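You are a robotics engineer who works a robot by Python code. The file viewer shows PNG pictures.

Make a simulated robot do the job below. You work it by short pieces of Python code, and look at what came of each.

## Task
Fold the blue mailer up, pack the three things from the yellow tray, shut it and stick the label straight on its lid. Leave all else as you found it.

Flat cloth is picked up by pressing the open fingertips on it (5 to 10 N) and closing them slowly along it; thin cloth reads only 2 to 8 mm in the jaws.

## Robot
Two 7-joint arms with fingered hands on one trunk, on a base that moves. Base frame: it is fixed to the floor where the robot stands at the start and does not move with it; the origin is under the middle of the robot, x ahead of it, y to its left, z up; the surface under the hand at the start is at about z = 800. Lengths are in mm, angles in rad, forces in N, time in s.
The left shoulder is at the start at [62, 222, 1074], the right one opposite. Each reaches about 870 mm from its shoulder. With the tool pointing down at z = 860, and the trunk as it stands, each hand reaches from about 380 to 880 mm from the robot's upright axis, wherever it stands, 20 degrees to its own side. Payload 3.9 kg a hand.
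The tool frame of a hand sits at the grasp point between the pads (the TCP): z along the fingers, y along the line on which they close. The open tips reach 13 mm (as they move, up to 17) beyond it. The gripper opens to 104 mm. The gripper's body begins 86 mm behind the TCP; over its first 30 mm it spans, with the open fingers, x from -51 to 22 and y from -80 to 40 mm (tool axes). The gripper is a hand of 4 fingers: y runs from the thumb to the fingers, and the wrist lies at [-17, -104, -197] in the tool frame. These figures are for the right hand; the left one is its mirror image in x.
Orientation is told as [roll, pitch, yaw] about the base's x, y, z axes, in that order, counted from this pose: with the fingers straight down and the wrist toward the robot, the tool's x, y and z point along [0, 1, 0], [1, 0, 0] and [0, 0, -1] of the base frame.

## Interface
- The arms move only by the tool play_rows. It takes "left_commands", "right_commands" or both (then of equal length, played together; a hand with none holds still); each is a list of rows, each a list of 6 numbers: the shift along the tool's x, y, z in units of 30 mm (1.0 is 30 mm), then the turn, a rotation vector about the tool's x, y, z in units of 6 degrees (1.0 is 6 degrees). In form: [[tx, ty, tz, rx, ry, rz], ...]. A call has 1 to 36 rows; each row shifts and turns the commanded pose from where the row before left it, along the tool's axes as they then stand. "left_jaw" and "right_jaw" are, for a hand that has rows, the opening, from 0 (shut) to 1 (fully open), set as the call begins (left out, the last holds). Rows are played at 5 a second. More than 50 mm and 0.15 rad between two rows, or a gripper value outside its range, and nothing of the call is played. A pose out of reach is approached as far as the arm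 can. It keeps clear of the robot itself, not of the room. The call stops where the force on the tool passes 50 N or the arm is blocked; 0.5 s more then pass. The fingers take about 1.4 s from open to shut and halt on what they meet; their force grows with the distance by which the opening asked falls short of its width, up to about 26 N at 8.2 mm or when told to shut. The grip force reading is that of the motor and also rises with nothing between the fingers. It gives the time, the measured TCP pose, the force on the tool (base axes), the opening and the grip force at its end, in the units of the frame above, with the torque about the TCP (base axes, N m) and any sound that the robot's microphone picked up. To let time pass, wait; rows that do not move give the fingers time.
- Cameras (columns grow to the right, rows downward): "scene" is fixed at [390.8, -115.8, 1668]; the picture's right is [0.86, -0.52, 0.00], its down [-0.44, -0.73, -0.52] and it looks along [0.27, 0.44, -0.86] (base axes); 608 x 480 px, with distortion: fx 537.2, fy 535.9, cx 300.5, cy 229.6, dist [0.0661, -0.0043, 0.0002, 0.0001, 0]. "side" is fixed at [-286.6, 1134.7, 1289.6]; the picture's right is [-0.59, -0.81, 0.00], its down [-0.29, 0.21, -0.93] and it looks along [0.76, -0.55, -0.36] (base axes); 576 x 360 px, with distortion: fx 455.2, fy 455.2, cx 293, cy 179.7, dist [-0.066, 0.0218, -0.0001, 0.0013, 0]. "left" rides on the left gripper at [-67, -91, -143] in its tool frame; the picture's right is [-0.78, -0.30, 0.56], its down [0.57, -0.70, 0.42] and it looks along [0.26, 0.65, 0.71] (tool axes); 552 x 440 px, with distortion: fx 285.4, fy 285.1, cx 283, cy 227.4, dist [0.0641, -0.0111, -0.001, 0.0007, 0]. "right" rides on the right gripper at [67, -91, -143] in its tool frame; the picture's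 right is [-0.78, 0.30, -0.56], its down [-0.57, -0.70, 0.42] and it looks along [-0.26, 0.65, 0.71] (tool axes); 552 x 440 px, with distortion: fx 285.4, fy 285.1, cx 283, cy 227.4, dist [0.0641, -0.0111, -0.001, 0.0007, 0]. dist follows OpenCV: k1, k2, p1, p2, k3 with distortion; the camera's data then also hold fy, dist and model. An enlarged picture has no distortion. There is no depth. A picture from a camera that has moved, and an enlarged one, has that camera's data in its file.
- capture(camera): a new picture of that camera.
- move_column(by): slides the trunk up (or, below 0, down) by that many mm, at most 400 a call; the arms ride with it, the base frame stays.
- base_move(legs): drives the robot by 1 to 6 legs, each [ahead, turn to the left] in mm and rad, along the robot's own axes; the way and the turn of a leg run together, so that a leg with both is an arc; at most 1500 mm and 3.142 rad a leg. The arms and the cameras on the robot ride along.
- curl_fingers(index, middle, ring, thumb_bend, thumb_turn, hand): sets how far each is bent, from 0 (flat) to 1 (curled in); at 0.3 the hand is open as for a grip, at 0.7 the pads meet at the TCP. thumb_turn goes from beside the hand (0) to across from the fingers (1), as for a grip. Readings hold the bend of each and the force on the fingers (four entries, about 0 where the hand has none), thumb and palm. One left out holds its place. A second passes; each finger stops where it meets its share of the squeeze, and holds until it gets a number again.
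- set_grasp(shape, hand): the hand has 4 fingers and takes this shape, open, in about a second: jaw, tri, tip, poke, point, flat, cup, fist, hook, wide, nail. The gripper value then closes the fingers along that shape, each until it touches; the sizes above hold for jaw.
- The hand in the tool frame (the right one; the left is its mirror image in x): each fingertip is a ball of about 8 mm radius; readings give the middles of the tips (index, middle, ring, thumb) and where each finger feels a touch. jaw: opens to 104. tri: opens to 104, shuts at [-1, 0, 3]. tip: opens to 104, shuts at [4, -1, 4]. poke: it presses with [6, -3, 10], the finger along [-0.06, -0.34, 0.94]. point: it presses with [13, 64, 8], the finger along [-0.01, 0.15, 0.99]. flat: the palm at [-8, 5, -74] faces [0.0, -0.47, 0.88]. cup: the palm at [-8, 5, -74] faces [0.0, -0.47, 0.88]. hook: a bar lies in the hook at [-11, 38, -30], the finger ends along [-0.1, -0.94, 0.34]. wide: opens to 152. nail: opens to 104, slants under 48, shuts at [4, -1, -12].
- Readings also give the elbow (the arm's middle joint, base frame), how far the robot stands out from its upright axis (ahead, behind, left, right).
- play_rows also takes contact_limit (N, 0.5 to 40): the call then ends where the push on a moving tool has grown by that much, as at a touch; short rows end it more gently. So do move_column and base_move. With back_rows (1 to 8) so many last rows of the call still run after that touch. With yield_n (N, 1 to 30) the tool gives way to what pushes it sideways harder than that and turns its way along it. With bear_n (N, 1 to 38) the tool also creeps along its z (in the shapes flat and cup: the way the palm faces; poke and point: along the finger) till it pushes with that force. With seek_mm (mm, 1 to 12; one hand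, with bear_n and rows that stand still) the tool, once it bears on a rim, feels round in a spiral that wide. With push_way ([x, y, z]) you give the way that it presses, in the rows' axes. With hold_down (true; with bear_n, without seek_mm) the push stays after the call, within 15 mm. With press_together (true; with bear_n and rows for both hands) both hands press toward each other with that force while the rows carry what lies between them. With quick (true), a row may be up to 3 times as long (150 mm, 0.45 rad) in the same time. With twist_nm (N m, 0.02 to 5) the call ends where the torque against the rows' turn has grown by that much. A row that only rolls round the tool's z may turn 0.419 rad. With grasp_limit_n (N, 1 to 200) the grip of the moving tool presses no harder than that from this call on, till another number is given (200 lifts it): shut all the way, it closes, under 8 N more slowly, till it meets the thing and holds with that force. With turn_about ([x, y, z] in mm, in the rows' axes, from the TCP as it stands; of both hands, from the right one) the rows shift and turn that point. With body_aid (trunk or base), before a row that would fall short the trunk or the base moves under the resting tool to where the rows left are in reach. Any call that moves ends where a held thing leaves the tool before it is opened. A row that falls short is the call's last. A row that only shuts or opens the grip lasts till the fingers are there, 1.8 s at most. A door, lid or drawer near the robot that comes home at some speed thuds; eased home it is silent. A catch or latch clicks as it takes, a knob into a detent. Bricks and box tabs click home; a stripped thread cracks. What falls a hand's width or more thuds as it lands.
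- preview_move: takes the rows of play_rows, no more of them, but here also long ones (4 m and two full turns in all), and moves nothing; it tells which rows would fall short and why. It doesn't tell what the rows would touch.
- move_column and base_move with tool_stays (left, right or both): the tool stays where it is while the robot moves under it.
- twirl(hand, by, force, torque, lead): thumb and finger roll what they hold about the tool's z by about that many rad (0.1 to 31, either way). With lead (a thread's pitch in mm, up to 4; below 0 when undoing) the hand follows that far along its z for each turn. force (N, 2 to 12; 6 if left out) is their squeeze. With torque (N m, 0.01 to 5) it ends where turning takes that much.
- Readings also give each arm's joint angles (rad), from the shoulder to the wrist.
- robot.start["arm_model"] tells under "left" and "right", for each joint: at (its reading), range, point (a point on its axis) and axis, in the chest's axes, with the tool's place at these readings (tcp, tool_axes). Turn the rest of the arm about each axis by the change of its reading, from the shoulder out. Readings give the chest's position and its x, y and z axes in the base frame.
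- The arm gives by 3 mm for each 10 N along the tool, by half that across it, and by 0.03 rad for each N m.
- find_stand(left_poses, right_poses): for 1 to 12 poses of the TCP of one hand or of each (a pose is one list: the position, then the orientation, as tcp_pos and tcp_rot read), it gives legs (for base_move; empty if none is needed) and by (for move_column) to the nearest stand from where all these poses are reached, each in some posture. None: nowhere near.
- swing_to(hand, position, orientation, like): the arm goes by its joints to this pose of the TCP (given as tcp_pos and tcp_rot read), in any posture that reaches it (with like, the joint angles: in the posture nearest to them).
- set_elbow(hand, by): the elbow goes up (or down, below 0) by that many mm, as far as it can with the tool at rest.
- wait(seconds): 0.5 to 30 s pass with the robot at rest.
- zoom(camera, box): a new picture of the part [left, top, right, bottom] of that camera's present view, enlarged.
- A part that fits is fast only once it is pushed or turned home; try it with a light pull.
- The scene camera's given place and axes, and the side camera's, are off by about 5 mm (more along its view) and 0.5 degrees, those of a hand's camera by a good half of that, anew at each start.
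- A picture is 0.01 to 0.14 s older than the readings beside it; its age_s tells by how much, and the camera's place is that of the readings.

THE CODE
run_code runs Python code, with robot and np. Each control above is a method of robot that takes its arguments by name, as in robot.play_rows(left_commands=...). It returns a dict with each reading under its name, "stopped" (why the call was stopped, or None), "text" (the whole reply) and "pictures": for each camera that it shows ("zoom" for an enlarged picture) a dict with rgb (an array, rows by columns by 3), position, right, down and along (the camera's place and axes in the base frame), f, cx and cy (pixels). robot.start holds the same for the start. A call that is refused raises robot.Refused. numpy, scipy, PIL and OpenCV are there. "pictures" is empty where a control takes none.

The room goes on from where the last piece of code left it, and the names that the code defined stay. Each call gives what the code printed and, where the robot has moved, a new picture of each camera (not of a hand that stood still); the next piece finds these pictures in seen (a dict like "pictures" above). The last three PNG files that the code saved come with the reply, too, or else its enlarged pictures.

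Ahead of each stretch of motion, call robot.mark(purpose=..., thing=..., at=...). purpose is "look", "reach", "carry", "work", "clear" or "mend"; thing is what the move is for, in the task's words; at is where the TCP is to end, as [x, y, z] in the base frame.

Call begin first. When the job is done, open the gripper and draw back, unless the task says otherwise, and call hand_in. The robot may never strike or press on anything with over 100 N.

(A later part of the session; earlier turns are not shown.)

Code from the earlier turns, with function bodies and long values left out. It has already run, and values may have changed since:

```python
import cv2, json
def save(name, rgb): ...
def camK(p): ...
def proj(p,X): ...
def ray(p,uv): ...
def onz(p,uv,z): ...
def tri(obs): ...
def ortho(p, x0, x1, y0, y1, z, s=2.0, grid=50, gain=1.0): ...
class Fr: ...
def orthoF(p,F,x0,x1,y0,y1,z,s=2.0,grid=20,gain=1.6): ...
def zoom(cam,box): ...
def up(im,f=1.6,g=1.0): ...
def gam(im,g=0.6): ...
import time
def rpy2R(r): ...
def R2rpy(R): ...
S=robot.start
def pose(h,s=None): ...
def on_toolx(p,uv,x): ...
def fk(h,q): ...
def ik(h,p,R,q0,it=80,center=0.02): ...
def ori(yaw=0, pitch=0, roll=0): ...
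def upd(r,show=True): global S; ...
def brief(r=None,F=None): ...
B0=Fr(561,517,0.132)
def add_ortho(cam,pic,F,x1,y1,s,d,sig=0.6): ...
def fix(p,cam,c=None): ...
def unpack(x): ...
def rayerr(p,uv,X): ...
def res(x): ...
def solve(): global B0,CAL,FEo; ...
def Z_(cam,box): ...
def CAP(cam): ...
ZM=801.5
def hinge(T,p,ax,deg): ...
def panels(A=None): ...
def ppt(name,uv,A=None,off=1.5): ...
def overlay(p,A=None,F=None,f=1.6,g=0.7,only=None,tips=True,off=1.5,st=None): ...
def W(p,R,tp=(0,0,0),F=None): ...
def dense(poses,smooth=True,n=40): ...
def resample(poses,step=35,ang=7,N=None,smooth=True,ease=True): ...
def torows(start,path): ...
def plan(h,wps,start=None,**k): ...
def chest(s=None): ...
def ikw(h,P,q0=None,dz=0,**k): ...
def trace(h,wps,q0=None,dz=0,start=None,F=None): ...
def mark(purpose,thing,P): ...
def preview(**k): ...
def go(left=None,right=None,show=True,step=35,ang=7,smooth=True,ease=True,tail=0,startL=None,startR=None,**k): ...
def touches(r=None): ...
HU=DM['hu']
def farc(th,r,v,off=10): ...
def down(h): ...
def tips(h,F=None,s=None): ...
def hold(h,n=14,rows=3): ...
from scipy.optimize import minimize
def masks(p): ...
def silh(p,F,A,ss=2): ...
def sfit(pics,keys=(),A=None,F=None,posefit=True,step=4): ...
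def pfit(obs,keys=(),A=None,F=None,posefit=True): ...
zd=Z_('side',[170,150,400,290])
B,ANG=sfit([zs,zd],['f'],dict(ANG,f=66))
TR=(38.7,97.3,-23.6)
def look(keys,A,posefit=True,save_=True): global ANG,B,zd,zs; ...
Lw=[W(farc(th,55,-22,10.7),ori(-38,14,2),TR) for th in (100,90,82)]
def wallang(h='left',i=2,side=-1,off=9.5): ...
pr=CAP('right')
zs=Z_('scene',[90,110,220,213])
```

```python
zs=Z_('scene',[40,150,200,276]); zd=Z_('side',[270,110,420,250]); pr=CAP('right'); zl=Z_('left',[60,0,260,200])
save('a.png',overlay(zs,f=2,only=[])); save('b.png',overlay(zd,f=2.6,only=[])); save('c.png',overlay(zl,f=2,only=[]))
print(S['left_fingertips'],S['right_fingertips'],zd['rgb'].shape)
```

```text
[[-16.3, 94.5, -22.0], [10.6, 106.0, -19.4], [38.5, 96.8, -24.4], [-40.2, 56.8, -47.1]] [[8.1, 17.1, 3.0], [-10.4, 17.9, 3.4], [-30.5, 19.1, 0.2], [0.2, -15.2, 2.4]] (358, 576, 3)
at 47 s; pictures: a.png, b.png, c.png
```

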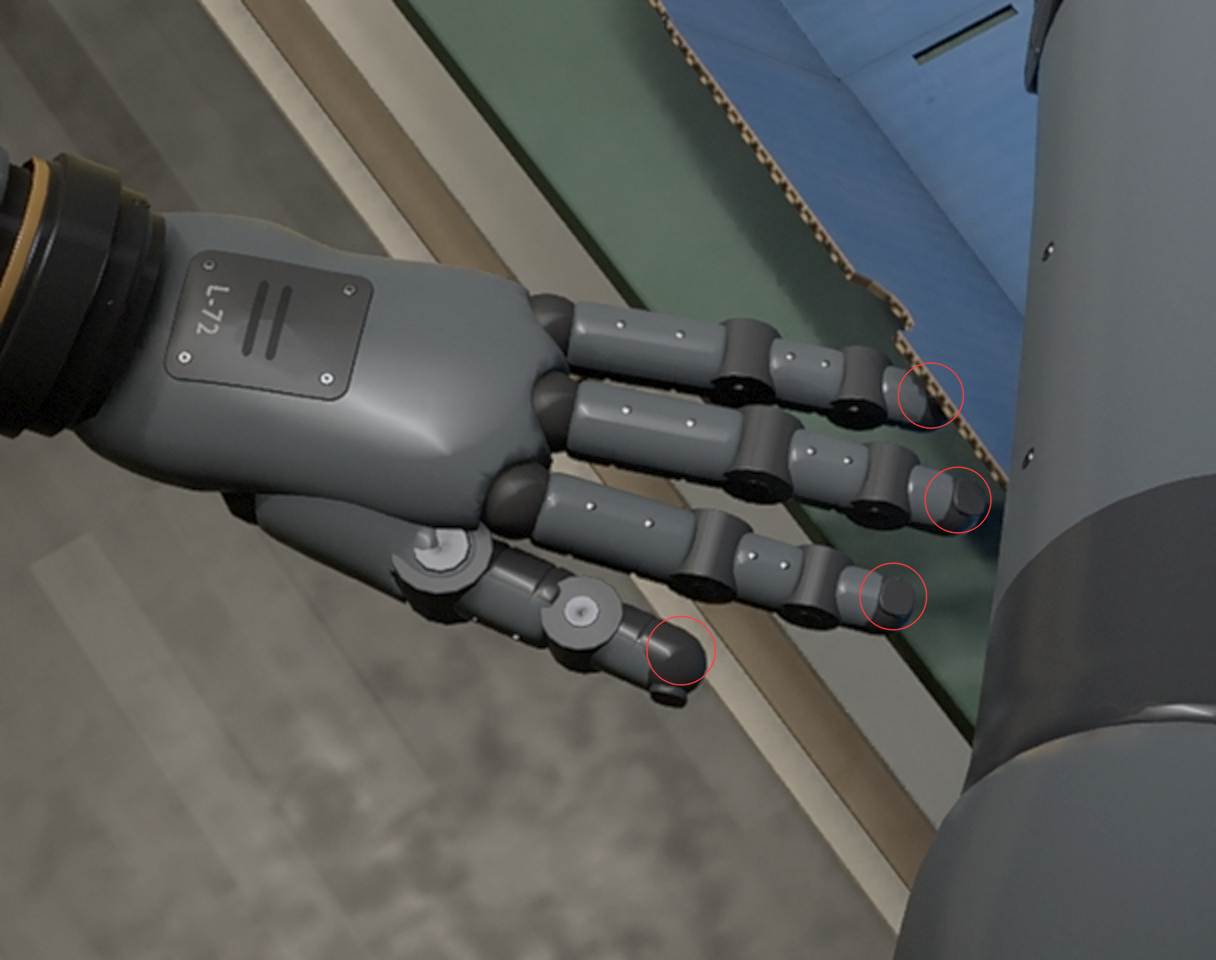

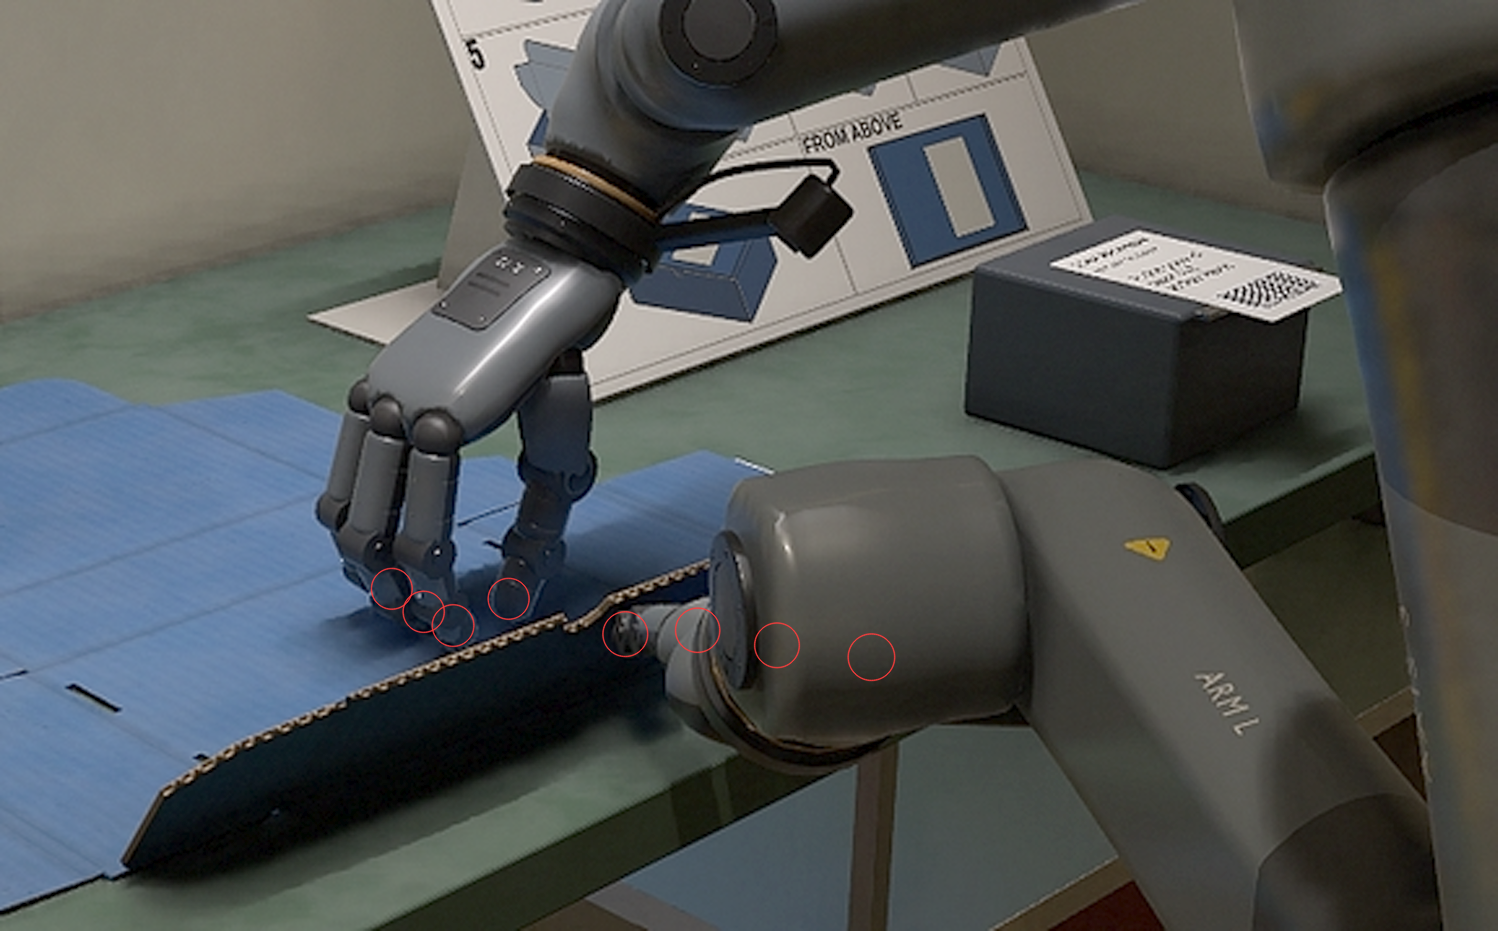

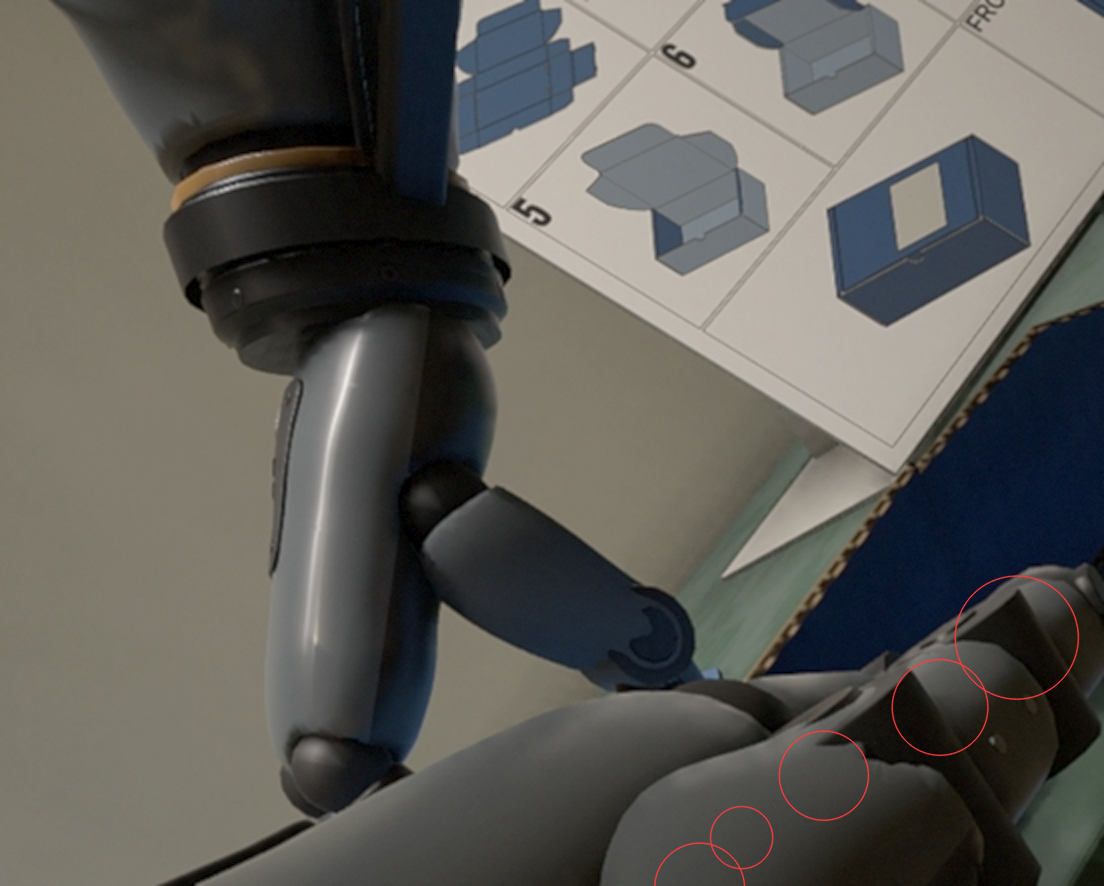

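```python
def tl(h,X): p,R=pose(h); return np.round((X-p)@R,1)
def px(uv,f): return (np.array(uv,float)+.5)/f-.5
for n,a,b in [('idx MCP',(435,430),(330,773)),('th base',(568,365),(443,505)),('th MCP',(560,472),(640,650)),('collar',(585,215),(338,240))]:
    X,e=tri([(zd,px(a,2.6)),(zl,px(b,2))]); print(n,tl('right',X),e)
def on_plane(p,uv,h,ax,val):
    pp,R=pose(h); c,v=ray(p,uv); c=(c-pp)@R; v=v[0]@R; return np.round(c+v*(val-c[ax])/v[ax],1)
for n,a,x in [('mid MCP',(387,415),-11),('ring MCP',(365,395),-35),('idx PIP',(425,553),10),('mid PIP',(365,548),-11),('ring PIP',(340,512),-33),('th IP',(533,552),0),('cam',(815,213),75)]:
    print(n,on_plane(zd,px(a,2.6),'right',0,x))
# flat left hand: points on the plane through the tips along (0,.8,.6)
pp,R=pose('left'); nrm=np.array([0,-.6,.8])
for n,a in [('ring MCP',(548,322)),('mid MCP',(552,408)),('idx MCP',(520,498)),('ring PIP',(742,362)),('mid PIP',(762,455)),('idx PIP',(712,558)),('ring DIP',(858,388)),('mid DIP',(882,487)),('idx DIP',(818,588)),('th base',(250,495)),('th MCP',(442,570)),('th IP',(582,625))]:
    c,v=ray(zs,px(a,2)); c=(c-pp)@R; v=v[0]@R; d0=nrm@np.array([0,100,-22])+(8 if n[:2]=='th' else 0)
    print(n,np.round(c+v*(d0-c@nrm)/(v@nrm),1))
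```

```text
idx MCP [ 13.3  29.4 -78.7] [1.5, 1.5]
th base [ 17.1 -29.6 -94.4] [0.9, 0.9]
th MCP [  5.4 -35.3 -46. ] [1.4, 1.4]
collar [ -17.   -64.7 -141.1] [0.6, 0.6]
mid MCP [-11.   33.6 -80.2]
ring MCP [-35.   27.5 -80.3]
idx PIP [ 10.   31.2 -30.6]
mid PIP [-11.   44.4 -28.9]
ring PIP [-33.   41.1 -36. ]
th IP [  0.  -27.2 -14.2]
cam [  75.   -99.6 -156. ]
ring MCP [ 35.3  24.7 -78.5]
mid MCP [ 12.6  28.8 -75.4]
idx MCP [-12.5  26.7 -76.9]
ring PIP [ 36.1  60.8 -51.4]
mid PIP [ 12.1  67.7 -46.2]
idx PIP [-17.8  62.4 -50.2]
ring DIP [ 36.   83.  -34.7]
mid DIP [ 10.4  90.8 -28.9]
idx DIP [-20.   82.4 -35.2]
th base [ -21.7  -23.6 -104.7]
th MCP [-30.8  11.4 -78.4]
th IP [-37.7  37.5 -58.9]
at 47 s; pictures: none, as the robot has not moved
```

```python
from scipy.optimize import brentq
MCP=np.array([[13,28,-78],[-11,32,-79],[-35,26,-79],[18,-27,-99.]]); LEN=np.array([[46,26,17.5],[49,28,18.5],[45,27,17.5],[51,32,20.]])
TB={0:[(0,(16,94,-22)),(.3,(12.5,59,3.2)),(.63,(7.6,17.4,4.1)),(.7,(7,8,4))],1:[(0,(-10.6,106,-19.4)),(.3,(-11,59.5,4.2)),(.63,(-10.8,17.6,4.1)),(.7,(-11,8,4))],2:[(0,(-39,96.7,-23.7)),(.3,(-34.6,60,.3)),(.62,(-31.7,19,1.3)),(.7,(-30,8,0))]}
THA=(40.5,56.8,-47)
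def mk_tips(h,b=(0,0,0),thumb=THA):
    T=[[np.interp(b[i],[a for a,_ in TB[i]],[t[k] for _,t in TB[i]]) for k in range(3)] for i in range(3)]+[list(thumb)]
    T=np.array(T,float)
    if h=='left': T[:,0]*=-1
    return T
def jaw_tips(h,j):
    b=0.7-0.4*j; T=mk_tips(h,(b,b,b),(0,-8.5-51.7*j,2.5)); T[:3,1]=8+51.5*j; return T
_hc={}
def hand_spheres(h,T):
    T=np.array(T,float); key=(h,tuple(np.round(T.ravel(),0)))
    if key in _hc: return _hc[key]
    T=T.copy(); sg=-1 if h=='left' else 1; T[:,0]*=sg; C=[];Rr=[];L=[]
    def cap(a,b,r0,r1,lab,first=True):
        n=max(2,int(np.ceil(np.linalg.norm(np.array(b)-a)/7))+1)
        for t in np.linspace(0,1,n)[0 if first else 1:]: C.append(np.array(a)*(1-t)+np.array(b)*t); Rr.append(r0*(1-t)+r1*t); L.append(lab)
    for i,nm in enumerate(('idx','mid','ring','th')):
        d=T[i]-MCP[i]; ch=np.linalg.norm(d); e=d/ch; l=LEN[i]
        f=lambda a:np.abs(l[0]+l[1]*np.exp(1j*a)+l[2]*np.exp(1.7j*a))-ch
        a=0 if f(0)<=0 else (brentq(f,0,1.9) if f(1.9)<0 else 1.9)
        z=np.cumsum([l[0],l[1]*np.exp(1j*a),l[2]*np.exp(1.7j*a)]); z=z/z[-1]*ch
        out=np.cross(e,[1,0,0]) if i<3 else (np.array([0,-1,0]) if T[3,1]<25 else np.array([.5,-.5,.7]))
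        out=out-e*(out@e); out=out/np.linalg.norm(out)
        J=[MCP[i]]+[MCP[i]+e*w.real-out*w.imag for w in z]
        rr=[11,10.5,9.5,8] if i<3 else [16,13,11,8.5]
        cap(J[0],J[1],rr[0],rr[1],nm+'1'); cap(J[1],J[2],rr[1],rr[2],nm+'2',False); cap(J[2],J[3],rr[2],rr[3],nm+'3',False); L[-1]=nm+'T'
    for x0,x1,m in((12,2,MCP[0]),(-11,-17,MCP[1]),(-35,-36,MCP[2])):
        cap(m+[0,-8,-5],(x1,-45,-122),13.5,17,'palm')
    cap((-34,-20,-98),(-34,-45,-112),15,16,'palm')
    ax=np.array([0,.6,.8]); e2=np.array([0,.8,-.6])
    for a in np.linspace(0,2*np.pi,14,endpoint=False): C.append(np.array([-17,-65,-141])+28*(np.cos(a)*np.array([1,0,0])+np.sin(a)*e2)); Rr.append(15); L.append('collar')
    cap((-17,-88,-173),(-17,-106,-200),42,54,'wrist'); cap((20,-75,-148),(72,-98,-154),9,9,'cam'); C.append(np.array([75,-100,-156.])); Rr.append(23); L.append('cam')
    C=np.array(C); C[:,0]*=sg; _hc[key]=(C,np.array(Rr),np.array(L)); return _hc[key]
def hand_at(h,P,T=None,F=None):
    C,r,L=hand_spheres(h,S[h+'_fingertips'] if T is None else T); return (F or B).l(P[0]+C@P[1].T),r,L
def poly_d(Q,pl):
    A=np.array(pl,float); Bq=np.roll(A,-1,0); D=Bq-A
    t=np.clip(((Q[:,None]-A)*D).sum(-1)/(D*D).sum(-1),0,1); d=np.linalg.norm(Q[:,None]-(A+t[...,None]*D),axis=-1).min(1)
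    y=Q[:,1][:,None]; cr=((A[:,1]>y)!=(Bq[:,1]>y))&(Q[:,0][:,None]<D[:,0]*(y-A[:,1])/np.where(D[:,1]==0,1e-9,D[:,1])+A[:,0])
    return np.where(cr.sum(1)%2==1,0,d)
def tiltT(beta,u=None):
    u=-HU if u is None else u
    return hinge(np.eye(4),(u,0),(0,-1,0),beta)
def clear_panels(H,A,T0=None):
    C,r,L=H; out={}
    for n,(T,pl) in panels(A).items():
        if T0 is not None: T=T0@T
        Q=(C-T[:3,3])@T[:3,:3]; d=np.hypot(poly_d(Q[:,:2],pl),Q[:,2]-ZM)-1.5-r; out[n]=d
    return out
# obstacles as boxes in B0: (u0,u1,v0,v1,z0,z1)
OBST={'table':(-140,440,-900,1500,700,800),'tray':(-98,156,261,548,800,822),'plugs':(210,290,192,520,800,816),'labelbox':(-85,50,-505,-372,800,868)}
def clear_world(H,F=None):
    C,r,L=H; Q=B0.l((F or B).w(C)); out={}
    for n,b in OBST.items():
        lo=np.array(b[0::2]); hi=np.array(b[1::2]); d=np.maximum(np.maximum(lo-Q,Q-hi),0); out[n]=np.linalg.norm(d,axis=1)-r+np.minimum(np.maximum(lo-Q,Q-hi).max(1),0)
    nb=np.array([-np.cos(0.42),0,np.sin(0.42)]); s_=(Q-[135,0,800])@nb; out['board']=np.hypot(np.maximum(s_,0),np.maximum(Q[:,1]+250,0))-r
    return out
def report(H,A,T0=None,other=None,thr=12,skip=()):
    C,r,L=H; D=clear_panels(H,A,T0); D.update(clear_world(H)); o=[]
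    if other is not None:
        dd=np.linalg.norm(C[:,None]-other[0],axis=-1)-r[:,None]-other[1]; j=np.unravel_index(dd.argmin(),dd.shape); D['other:'+other[2][j[1]]]=dd.min(1)
    for n,d in D.items():
        if n in skip: continue
        labs={}
        for i in np.argsort(d):
            if d[i]>(thr if n[:5]!='other' else 3*thr): break
            labs.setdefault(L[i],d[i])
        if labs: o.append(n+'['+' '.join('%s %.0f'%kv for kv in list(labs.items())[:4])+']')
    return ' '.join(o)
def sketch(Hs,A,T0=None,views=((0,89.9),(0,8),(90,8)),ctr=(0,60,880),s=0.9,size=520):
    ims=[]
    for az,el in views:
        az_,el_=np.radians([az,el]); al=np.array([np.cos(az_)*np.cos(el_),np.sin(az_)*np.cos(el_),-np.sin(el_)]); rt=np.array([np.sin(az_),-np.cos(az_),0]); dn=np.cross(al,rt)
        im=np.full((size,size,3),235,np.uint8); zb=np.full((size,size),1e9); yy,xx=np.mgrid[:size,:size]; X=(xx-size/2)/s; Y=(yy-size/2)/s
        def pr_(P): P=np.asarray(P,float)-ctr; return np.stack([P@rt,P@dn,P@al],-1)
        def face(Pw,col):
            q=pr_(Pw); m=np.zeros((size,size),np.uint8); pp=np.round((q[:,:2]*s+size/2)).astype(np.int32); cv2.fillPoly(m,[pp],1); e=np.zeros_like(m); cv2.polylines(e,[pp],True,1)
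            co=np.linalg.lstsq(np.c_[q[:,:2],np.ones(len(q))],q[:,2],rcond=1e-6)[0]; dep=np.clip(co[0]*X+co[1]*Y+co[2],q[:,2].min(),q[:,2].max())
            k=(m>0)&(dep<zb); im[k]=col; zb[k]=dep[k]; im[(e>0)&(dep<zb+3)]=(20,20,60)
        for n,col in(('table',(150,190,150)),('tray',(230,210,80)),('labelbox',(90,90,90))):
            b=OBST[n]; face(B.l(B0.w([(b[0],b[2],b[5]),(b[1],b[2],b[5]),(b[1],b[3],b[5]),(b[0],b[3],b[5])])),col)
        for n,(T,pl) in panels(A).items():
            if T0 is not None: T=T0@T
            face(np.c_[np.array(pl,float),np.full(len(pl),ZM)]@T[:3,:3].T+T[:3,3],np.array([90,130,220])*(0.6+0.4*abs(T[:3,2]@al)))
        for (C,r,L),col in zip(Hs,[(220,120,90),(130,130,130)]*4):
            for c,rr in zip(pr_(C),r):
                x0,x1,y0,y1=[int(np.clip(v*s+size/2,0,size)) for v in(c[0]-rr,c[0]+rr+2,c[1]-rr,c[1]+rr+2)]
                d2=rr*rr-(X[y0:y1,x0:x1]-c[0])**2-(Y[y0:y1,x0:x1]-c[1])**2; hh=np.sqrt(np.maximum(d2,0)); k=(d2>0)&(c[2]-hh<zb[y0:y1,x0:x1])
                zb[y0:y1,x0:x1][k]=(c[2]-hh)[k]; im[y0:y1,x0:x1][k]=(np.array(col)*(0.45+0.55*hh[k]/rr)[:,None])
        ims.append(im)
    return np.hstack(ims)
def overlay_hand(p,f=2,hs=('left','right')):
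    im=overlay(p,f=f,only=[],tips=False)
    for h in hs:
        C,r,L=hand_at(h,pose(h))
        for c,rr in zip(B.w(C),r):
            a=(proj(p,c)+.5)*f-.5
            if abs(a).max()<4000: cv2.circle(im,tuple(a.astype(int)),int(np.linalg.norm((proj(p,c+rr*np.array(p['right']))+.5)*f-.5-a)),(255,120,60),1,cv2.LINE_AA)
    return im
ANG=dict(ANG,f=57)
save('a.png',overlay_hand(zd,2.2)); save('b.png',sketch([hand_at('left',pose('left')),hand_at('right',pose('right'))],ANG))
print(report(hand_at('left',pose('left')),ANG,other=hand_at('right',pose('right'))))
```

```text
f[ringT 0 ring3 2 ring2 5 midT 10]
at 47 s; pictures: a.png, b.png
```

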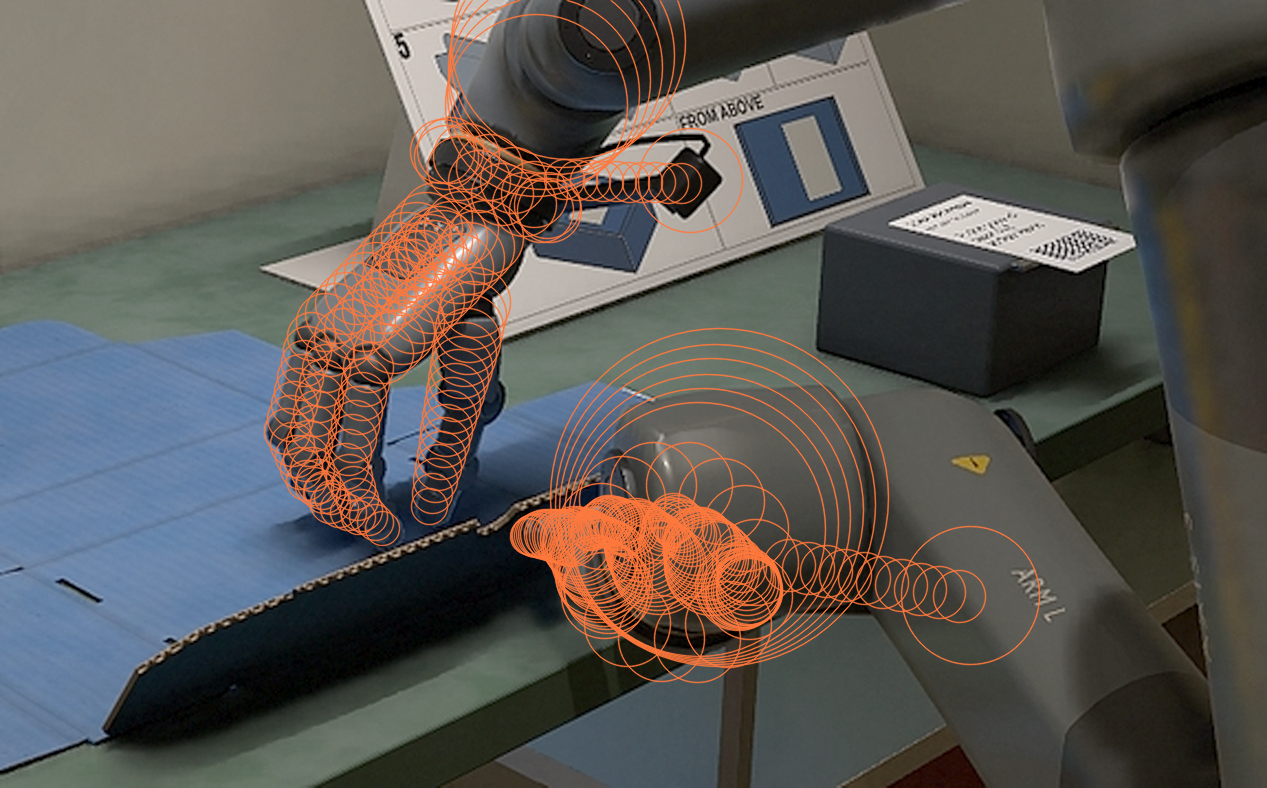

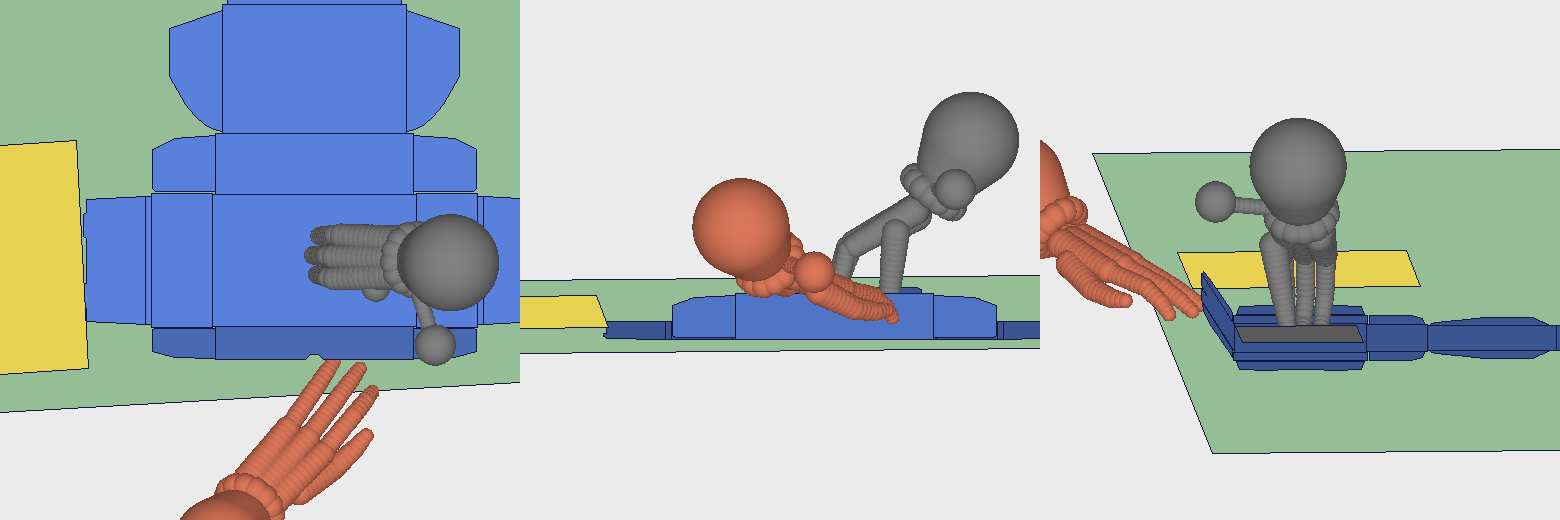

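```python
LEN[3]=[52,34,21]; _hc.clear()
def barc(th,r,v,off=10):
    t=np.radians(th); return (HU+r*np.cos(t)+off*np.sin(t),v,ZM+r*np.sin(t)-off*np.cos(t))
def score(H,A,fing,contact=('b',),T0=None):
    C,r,L=H; D=clear_panels(H,A,T0); m=1e9; who=None
    isf=np.array([l in (fing+'T',fing+'3') for l in L])
    for n,d in D.items():
        d=d.copy()
        if n in contact or n in('l','ebL'): d[isf]+=5
        if d.min()<m: m=d.min(); who=(n,L[d.argmin()])
    for n,d in clear_world(H).items():
        if d.min()-6<m: m=d.min()-6; who=(n,L[d.argmin()])
    return m,who
cs,As=chest(); SH=B.l(cs+As@[62,222,0]); print('shoulder',SH)
import itertools
out=[]
t=time.time()
for bend in (0.2,0.35,0.5):
  T=mk_tips('left',(bend,)*3)
  for fi,fn in ((0,'idx'),(2,'ring')):
    for yaw,pit,rol in itertools.product(range(-120,1,15),range(-20,41,20),range(-90,1,15)):
        R=ori(yaw,pit,rol); ms=[]; ds=[]
        for th in (70,105,140):
            P=W(barc(th,57,92),R,T[fi]); H=hand_at('left',P,T); m,who=score(H,dict(ANG,b=th),fn); ms.append(m)
            ds.append(np.linalg.norm(B.l(P[0]+P[1]@[17,-104,-197])-SH))
        out.append((bend,fn,yaw,pit,rol,np.round(ms),np.round(ds)))
print(time.time()-t)
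for k in range(3):
    print('theta',(70,105,140)[k])
    for o in sorted([o for o in out if o[5][k]>=3],key=lambda o:o[6][k])[:10]: print('  ',o)
print('all'); 
for o in sorted([o for o in out if o[5].min()>=2],key=lambda o:o[6].max())[:15]: print('  ',o)
save('a.png',gam(up(Z_('scene',[90,80,191,160])['rgb'])))
```

```text
shoulder [-518.26   190.909 1220.895]
14.018028497695923
theta 70
   (0.5, 'idx', -60, -20, -60, array([ 4.,  2., -9.]), array([777., 743., 717.]))
   (0.5, 'idx', -75, -20, -60, array([ 4.,  4., -9.]), array([815., 781., 755.]))
   (0.5, 'idx', -90, -20, -60, array([ 4.,  6., -9.]), array([845., 811., 784.]))
   (0.2, 'idx', -105, 20, -45, array([ 3.,  6., -3.]), array([887., 853., 829.]))
   (0.5, 'idx', -105, 20, -60, array([ 5.,  4., -8.]), array([909., 875., 851.]))
   (0.2, 'idx', -120, 20, -45, array([ 6.,  5., -7.]), array([917., 882., 857.]))
theta 105
   (0.5, 'ring', -15, -20, -45, array([-16.,   3.,   6.]), array([607., 573., 547.]))
   (0.5, 'ring', -15, -20, -60, array([-13.,   6.,   6.]), array([619., 585., 561.]))
   (0.35, 'idx', -30, -20, -30, array([-15.,   4.,  -5.]), array([628., 593., 566.]))
   (0.5, 'ring', -15, -20, -75, array([-12.,   6.,   6.]), array([632., 598., 576.]))
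   (0.5, 'idx', -30, -20, -30, array([-15.,   4.,  -4.]), array([642., 608., 581.]))
   (0.5, 'idx', -45, -20, -15, array([-16.,   6.,   5.]), array([646., 611., 583.]))
   (0.5, 'ring', -15, -20, -90, array([-13.,   3.,   2.]), array([643., 611., 591.]))
   (0.2, 'ring', -30, -20, -75, array([-11.,   5.,   6.]), array([648., 614., 591.]))
   (0.35, 'ring', -30, -20, -60, array([-15.,   3.,   6.]), array([649., 615., 590.]))
   (0.2, 'ring', -30, -20, -90, array([-10.,   5.,   4.]), array([663., 630., 609.]))
theta 140
   (0.35, 'ring', 0, 0, -30, array([-12., -14.,   5.]), array([500., 466., 443.]))
   (0.35, 'idx', -15, 0, 0, array([-11., -15.,   4.]), array([507., 472., 447.]))
   (0.5, 'ring', 0, 0, -30, array([-12., -16.,   6.]), array([518., 484., 460.]))
   (0.5, 'idx', -15, 0, 0, array([-12., -15.,   4.]), array([524., 489., 464.]))
   (0.35, 'idx', -30, 0, 0, array([-11., -16.,   6.]), array([527., 492., 467.]))
   (0.35, 'ring', -15, 0, -30, array([-10., -15.,   3.]), array([526., 492., 467.]))
   (0.5, 'ring', 0, 0, -45, array([-12., -15.,   5.]), array([530., 496., 473.]))
   (0.2, 'ring', 0, -20, -45, array([-12., -15.,   6.]), array([534., 499., 474.]))
   (0.2, 'ring', 0, -20, -30, array([-12., -16.,   6.]), array([535., 500., 474.]))
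   (0.2, 'ring', -15, 0, -45, array([-11., -12.,   4.]), array([534., 500., 478.]))
all
at 47 s; pictures: a.png
```

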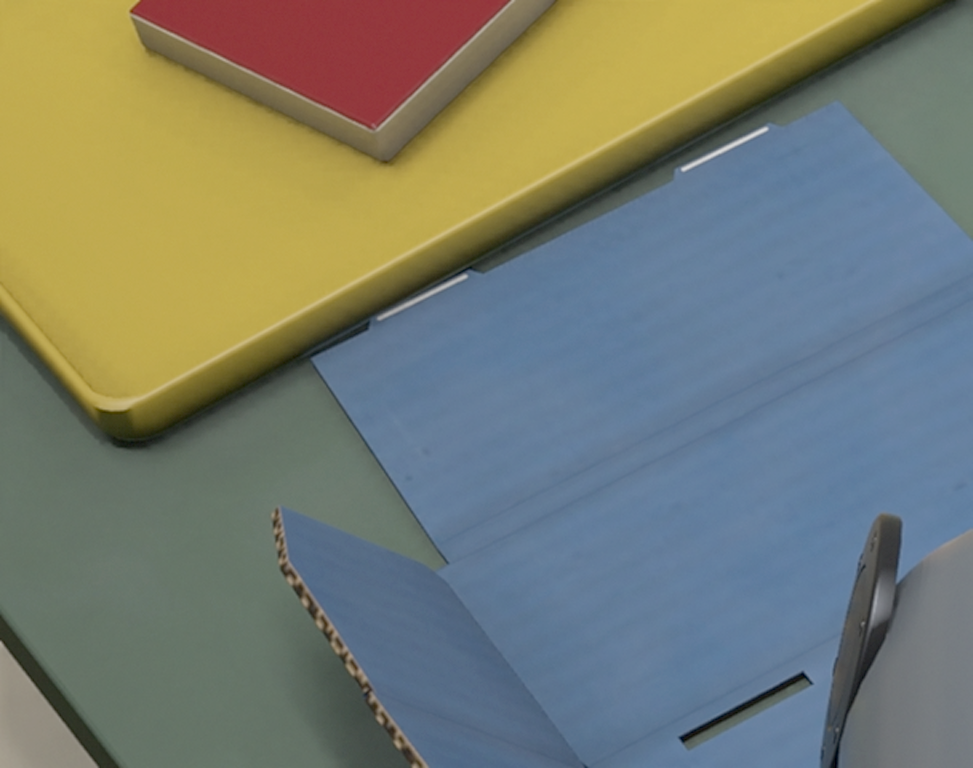

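```python
def paddle_opt(th,T,x0,prev=None,wd=0.02,lidflex=0):
    A=dict(ANG,b=th,l=lidflex); C0,r,L=hand_spheres('left',T); tipm=np.array([l[-1] in 'T3' and l[:2]!='th' for l in L]); tipT=np.array([l[-1]=='T' and l[:2]!='th' for l in L])
    def parts(x):
        R=ori(*x[3:]); P=W(x[:3],R,T[2]); H=hand_at('left',P,T); D=clear_panels(H,A); dw=clear_world(H)
        dc=np.minimum(D['b'],D['l']); i=np.where(tipT)[0][dc[tipT].argmin()]; c=H[0][i]
        t=np.radians(th); d=(c[0]-HU)*np.cos(t)+(c[2]-ZM)*np.sin(t); nrm=(c[0]-HU)*np.sin(t)-(c[2]-ZM)*np.cos(t)
        viol=sum((np.maximum(0,np.where(tipm,0 if n in('b','l') else 2,6)-dd)**2).sum() for n,dd in D.items())+sum((np.maximum(0,12-dd)**2).sum() for dd in dw.values())+(np.maximum(0,10-D['oL'])**2).sum()
        wr=np.linalg.norm(B.l(P[0]+P[1]@[17,-104,-197])-SH)
        return P,H,c,d,nrm,viol,wr,L[i]
    def cost(x):
        P,H,c,d,nrm,viol,wr,_=parts(x)
        k=viol+3*(nrm-9.5)**2+np.maximum(0,c[1]-93)**2+0.01*(c[1]-90)**2+0.012*(d-57)**2+wd*np.maximum(0,wr-590)**2
        if prev is not None: k+=0.02*((x[3:]-prev[3:])**2).sum()
        return k
    x=minimize(cost,x0,method='Powell',options=dict(xtol=0.05,ftol=1e-3,maxfev=1500)).x
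    P,H,c,d,nrm,viol,wr,lab=parts(x); print(th,np.round(x),lab,'d %.0f v %.0f wr %.0f'%(d,c[1],wr),report(H,A,thr=6))
    return x
TP=mk_tips('left',(.5,)*3)
x=np.array([*barc(105,57,92),-20,-20,-60.]); sol={}
for th in (105,90,80,70,60):
    x=paddle_opt(th,TP,x,x.copy(),wd=0.004); sol[th]=x
x=sol[105]
for th in (120,132,143):
    x=paddle_opt(th,TP,np.r_[barc(th,57,92),x[3:]],x.copy()); sol[th]=x
```

```text
105 [ 68.  90. 860. -18. -19. -59.] ringT d 58 v 90 wr 593 b[ringT -0 ring3 5 midT 6] l[ringT 5 midT 5]
90 [ 85. 121. 835. -29. -23. -55.] idxT d 64 v 91 wr 653 b[idxT 0 midT 0 idx3 5 mid3 6] l[idxT 1 idx3 5] ebL[midT 2 ringT 2] dL[th1 6]
80 [ 94. 121. 822. -32. -34. -47.] idxT d 47 v 86 wr 688 b[idxT 0 midT 2 idx3 5] ebL[midT 5] dL[th1 5]
70 [101. 124. 841. -29. -49. -48.] idxT d 67 v 87 wr 725 b[idxT 0 midT 1 idx3 5] l[idxT 0 idx3 5] ebL[midT 2 ringT 3] dL[th1 5 palm 6]
60 [112. 123. 844. -37. -56. -60.] idxT d 79 v 87 wr 769 b[midT 1 idxT 5] l[idxT 1 midT 1 idx3 5] ebL[midT 3 ringT 3] dL[midT 2 th1 5]
120 [ 53.  90. 856. -18. -19. -59.] ringT d 57 v 90 wr 581 b[ringT -0 ring3 4] l[ringT 5]
132 [ 42.  90. 850. -18. -19. -59.] ringT d 57 v 90 wr 573 b[ringT -0 ring3 4] l[ringT 5]
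143 [ 33.  90. 843. -18. -19. -59.] ringT d 57 v 90 wr 567 b[ringT 0 ring3 3] l[ringT 5]
at 47 s; pictures: none, as the robot has not moved
```

```python
SH2=SH+B.l(B.o+As@[110,0,0])
def paddle2(th,T,x0,prev,dt,vt,T0=None,lidflex=0,kp=0.02,wmax=600):
    A=dict(ANG,b=th,l=lidflex); C0,r,L=hand_spheres('left',T); tipm=np.array([l[-1] in 'T3' and l[:2]!='th' for l in L]); tipT=np.array([l[-1]=='T' and l[:2]!='th' for l in L])
    Tl=panels(A)['l'][0]; Tl=Tl if T0 is None else T0@Tl
    def parts(x):
        R=ori(*x[3:]); P=W(x[:3],R,T[1]); H=hand_at('left',P,T); D=clear_panels(H,A,T0); dw=clear_world(H)
        Q=(H[0]-Tl[:3,3])@Tl[:3,:3]; i=np.where(tipT)[0][Q[tipT,2].argmax()]; c=Q[i]; d=c[0]-HU; nrm=ZM-c[2]
        viol=sum((np.maximum(0,np.where(tipm,0,3)*1.-dd)**2).sum() if n in('b','l','dL') else (np.maximum(0,8-dd)**2).sum() for n,dd in D.items())+sum((np.maximum(0,14-dd)**2).sum() for dd in dw.values())
        wr=np.linalg.norm(B.l(P[0]+P[1]@[17,-104,-197])-SH2)
        return P,H,c,d,nrm,viol,wr,L[i]
    def cost(x):
        P,H,c,d,nrm,viol,wr,_=parts(x)
        return viol+3*(nrm-9.5)**2+0.1*(c[1]-vt)**2+0.05*(d-dt)**2+0.02*np.maximum(0,wr-wmax)**2+kp*((x[3:]-prev[3:])**2).sum()
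    x=minimize(cost,x0,method='Powell',options=dict(xtol=0.05,ftol=1e-3,maxfev=2000)).x
    P,H,c,d,nrm,viol,wr,lab=parts(x); print(th,np.round(x),lab,'d %.0f v %.0f wr %.0f'%(d,c[1],wr),report(H,A,T0,thr=6))
    return x
x=np.array([*barc(90,100,120),-25,-15,-65.]); sol={}
for th,dt,vt in ((90,120,115),(70,135,125),(55,145,128),(42,150,130)):
    x=paddle2(th,TP,np.r_[barc(th,dt-20,vt),x[3:]],x.copy(),dt,vt); sol[th]=x
x=sol[90]
for th,dt,vt in ((105,100,105),(120,88,97),(132,80,95),(143,75,93)):
    x=paddle2(th,TP,np.r_[barc(th,dt+15,vt,18),x[3:]],x.copy(),dt,vt); sol[th]=x
save('a.png',sketch([hand_at('left',W(sol[42][:3],ori(*sol[42][3:]),TP[1]),TP)],dict(ANG,b=42),ctr=(100,120,880)))
save('b.png',sketch([hand_at('left',W(sol[143][:3],ori(*sol[143][3:]),TP[1]),TP)],dict(ANG,b=143),ctr=(0,120,880)))
```

```text
90 [ 83. 115. 922. -25. -15. -65.] midT d 120 v 115 wr 521 l[idxT 1] dL[midT -0 idxT 1 ringT 1 idx3 5]
70 [128. 135. 909. -28. -19. -68.] idxT d 137 v 126 wr 589 dL[idxT 0 th2 3 idx3 4 midT 5]
55 [162. 138. 898. -22. -20. -66.] idxT d 146 v 128 wr 602 dL[idxT -0 th2 3 idx3 3]
42 [188. 139. 877. -14. -18. -65.] idxT d 150 v 130 wr 602 dL[idxT -0 idx3 2 idx1 3 th2 5]
105 [ 56.  92. 918. -25. -15. -65.] ringT d 100 v 105 wr 492 l[ringT 0 midT 4 ring3 6] dL[ringT 0 ring3 5]
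120 [ 36.  84. 900. -25. -15. -65.] ringT d 88 v 97 wr 481 l[ringT -0 ring3 5] dL[ringT 1 ring3 5]
132 [ 26.  82. 885. -25. -15. -65.] ringT d 80 v 95 wr 478 b[ringT 6] l[ringT 0 ring3 4] dL[ringT 2 ring3 5]
143 [ 18.  80. 872. -25. -15. -65.] ringT d 75 v 93 wr 477 b[ringT 2 ring3 4] l[ringT 0 ring3 3] dL[ringT 4 ring3 5]
at 47 s; pictures: a.png, b.png
```

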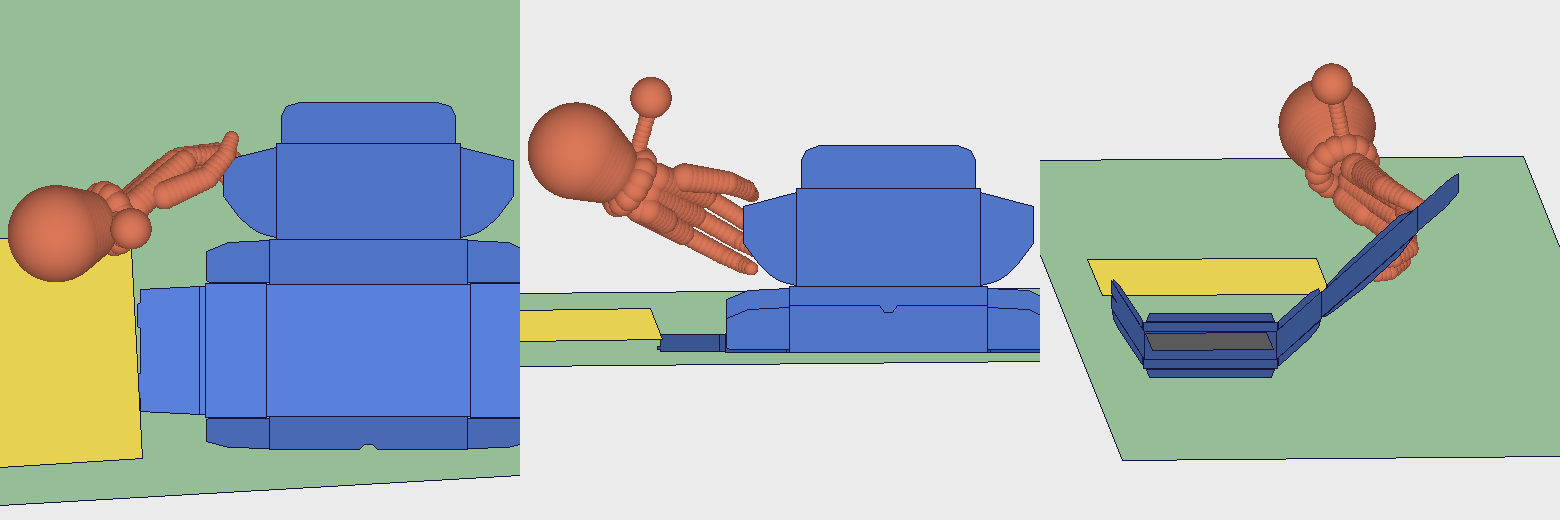

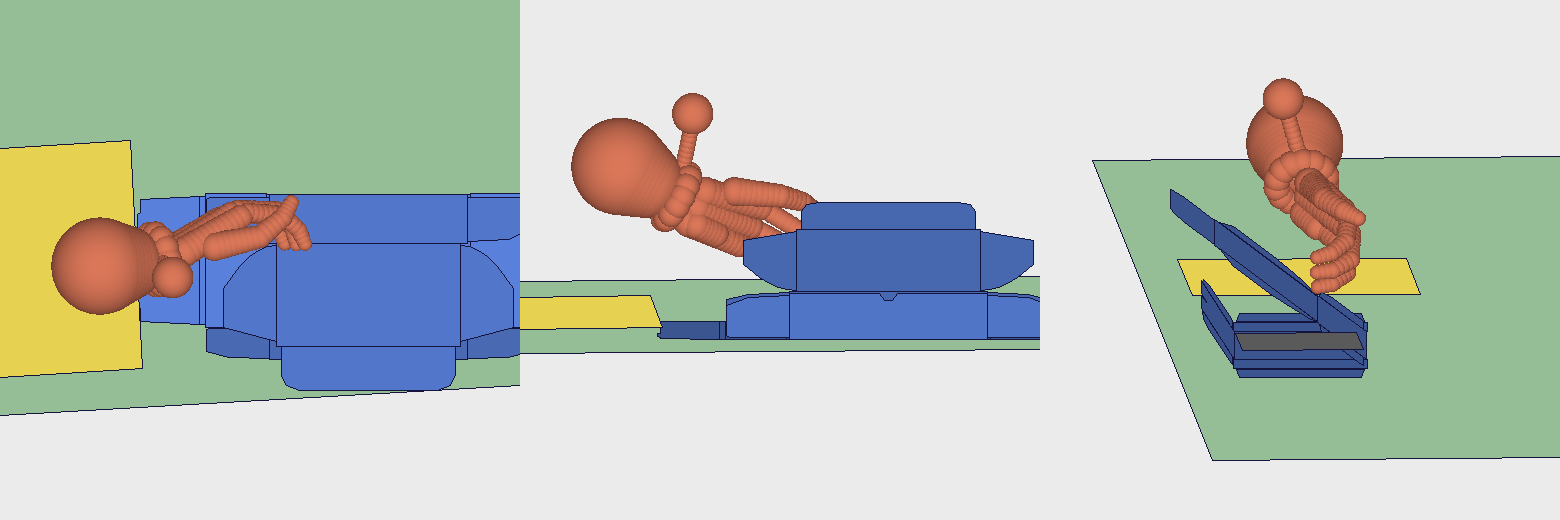

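```python
def paths(left=None,right=None,step=35,ang=7,smooth=True,ease=True):
    hs={'left':left,'right':right}; st={h:pose(h) for h in hs}
    N=max(len(resample([st[h]]+list(w),step=step,ang=ang,smooth=smooth,ease=ease)) for h,w in hs.items() if w)
    return {h:(resample([st[h]]+list(w),step=step,ang=ang,N=N,smooth=smooth,ease=ease) if w else [st[h]]*N) for h,w in hs.items()}
def check(left=None,right=None,A=None,TL=None,TR_=None,T0=None,thr=10,**k):
    ps=paths(left,right,**k); A=ANG if A is None else A
    for i,(pl,pr) in enumerate(zip(ps['left'],ps['right'])):
        Hl=hand_at('left',pl,TL); Hr=hand_at('right',pr,TR_); a=A(i/(len(ps['left'])-1)) if callable(A) else A
        s1=report(Hl,a,T0,other=Hr,thr=thr) if left else ''; s2=report(Hr,a,T0,other=None if left else Hl,thr=thr) if right else ''
        if s1 or s2: print(i,'L:',s1,'| R:',s2)
    print(len(ps['left']),'rows')
TRF=mk_tips('right'); TLF=mk_tips('left')
Rpad=ori(-14,-18,-65)
Lw=[W((-135,5,850),ori(-38,13,0),TLF[2]),W((-140,120,905),ori(-35,5,-15),TLF[2]),W((-30,235,930),ori(-25,-8,-45),TP[1]),W((75,225,900),Rpad,TP[1])]
Rw=[W((-11,-43,870),ori(80)),W((-50,-55,895),ori(68,-4)),W((-85,-15,935),ori(52,-10,-4),TRF[0])]
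check(Lw,Rw); trace('left',Lw); trace('right',Rw); go(Lw,Rw,dry=True)
```

```text
0 L: f[ringT 10] | R: base[midT 9 thT 10 idxT 10]
17 rows
  q [-0.48  0.5  -0.74  2.32  0.01 -0.76  0.04] err 0 0.00 elbow [-637.  302.  981.] wrist [-334.  132.  973.]
  q [-0.48  1.35 -0.3   2.49  0.84 -0.58  0.35] err 50 0.09 elbow [-575.  468. 1155.] wrist [-295.  289. 1041.]
  q [ 0.31  1.13 -0.28  1.71  1.92 -1.19  0.07] err 0 0.00 elbow [-426.  448. 1108.] wrist [ -75.  417. 1086.]
  q [ 0.62  0.75 -0.27  1.07  1.82 -1.33  0.22] err 0 0.00 elbow [-328.  369. 1071.] wrist [  16.  430. 1018.]
  q [ 0.98  0.85 -1.18  1.72  1.49 -0.83 -0.43] err 0 0.00 elbow [-247. -403. 1138.] wrist [ -13. -149. 1066.]
  q [ 0.95  0.97 -1.19  1.99  1.2  -0.87  0.06] err 0 0.00 elbow [-265. -433. 1150.] wrist [ -68. -145. 1098.]
  q [ 0.83  1.18 -1.14  2.4   0.89 -1.11  0.56] err 0 0.00 elbow [-310. -480. 1165.] wrist [-170. -158. 1143.]
every row is in reach
left fingertips at the last pose, as now bent (base frame): [[690.0, 754.0, 913.0], [695.0, 762.0, 884.0], [682.0, 781.0, 865.0], [667.0, 770.0, 956.0]]
right fingertips at the last pose, as now bent (base frame): [[449.0, 423.0, 910.0], [465.0, 413.0, 912.0], [483.0, 404.0, 916.0], [439.0, 392.0, 918.0]]
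at 47 s; pictures: scene, side
```

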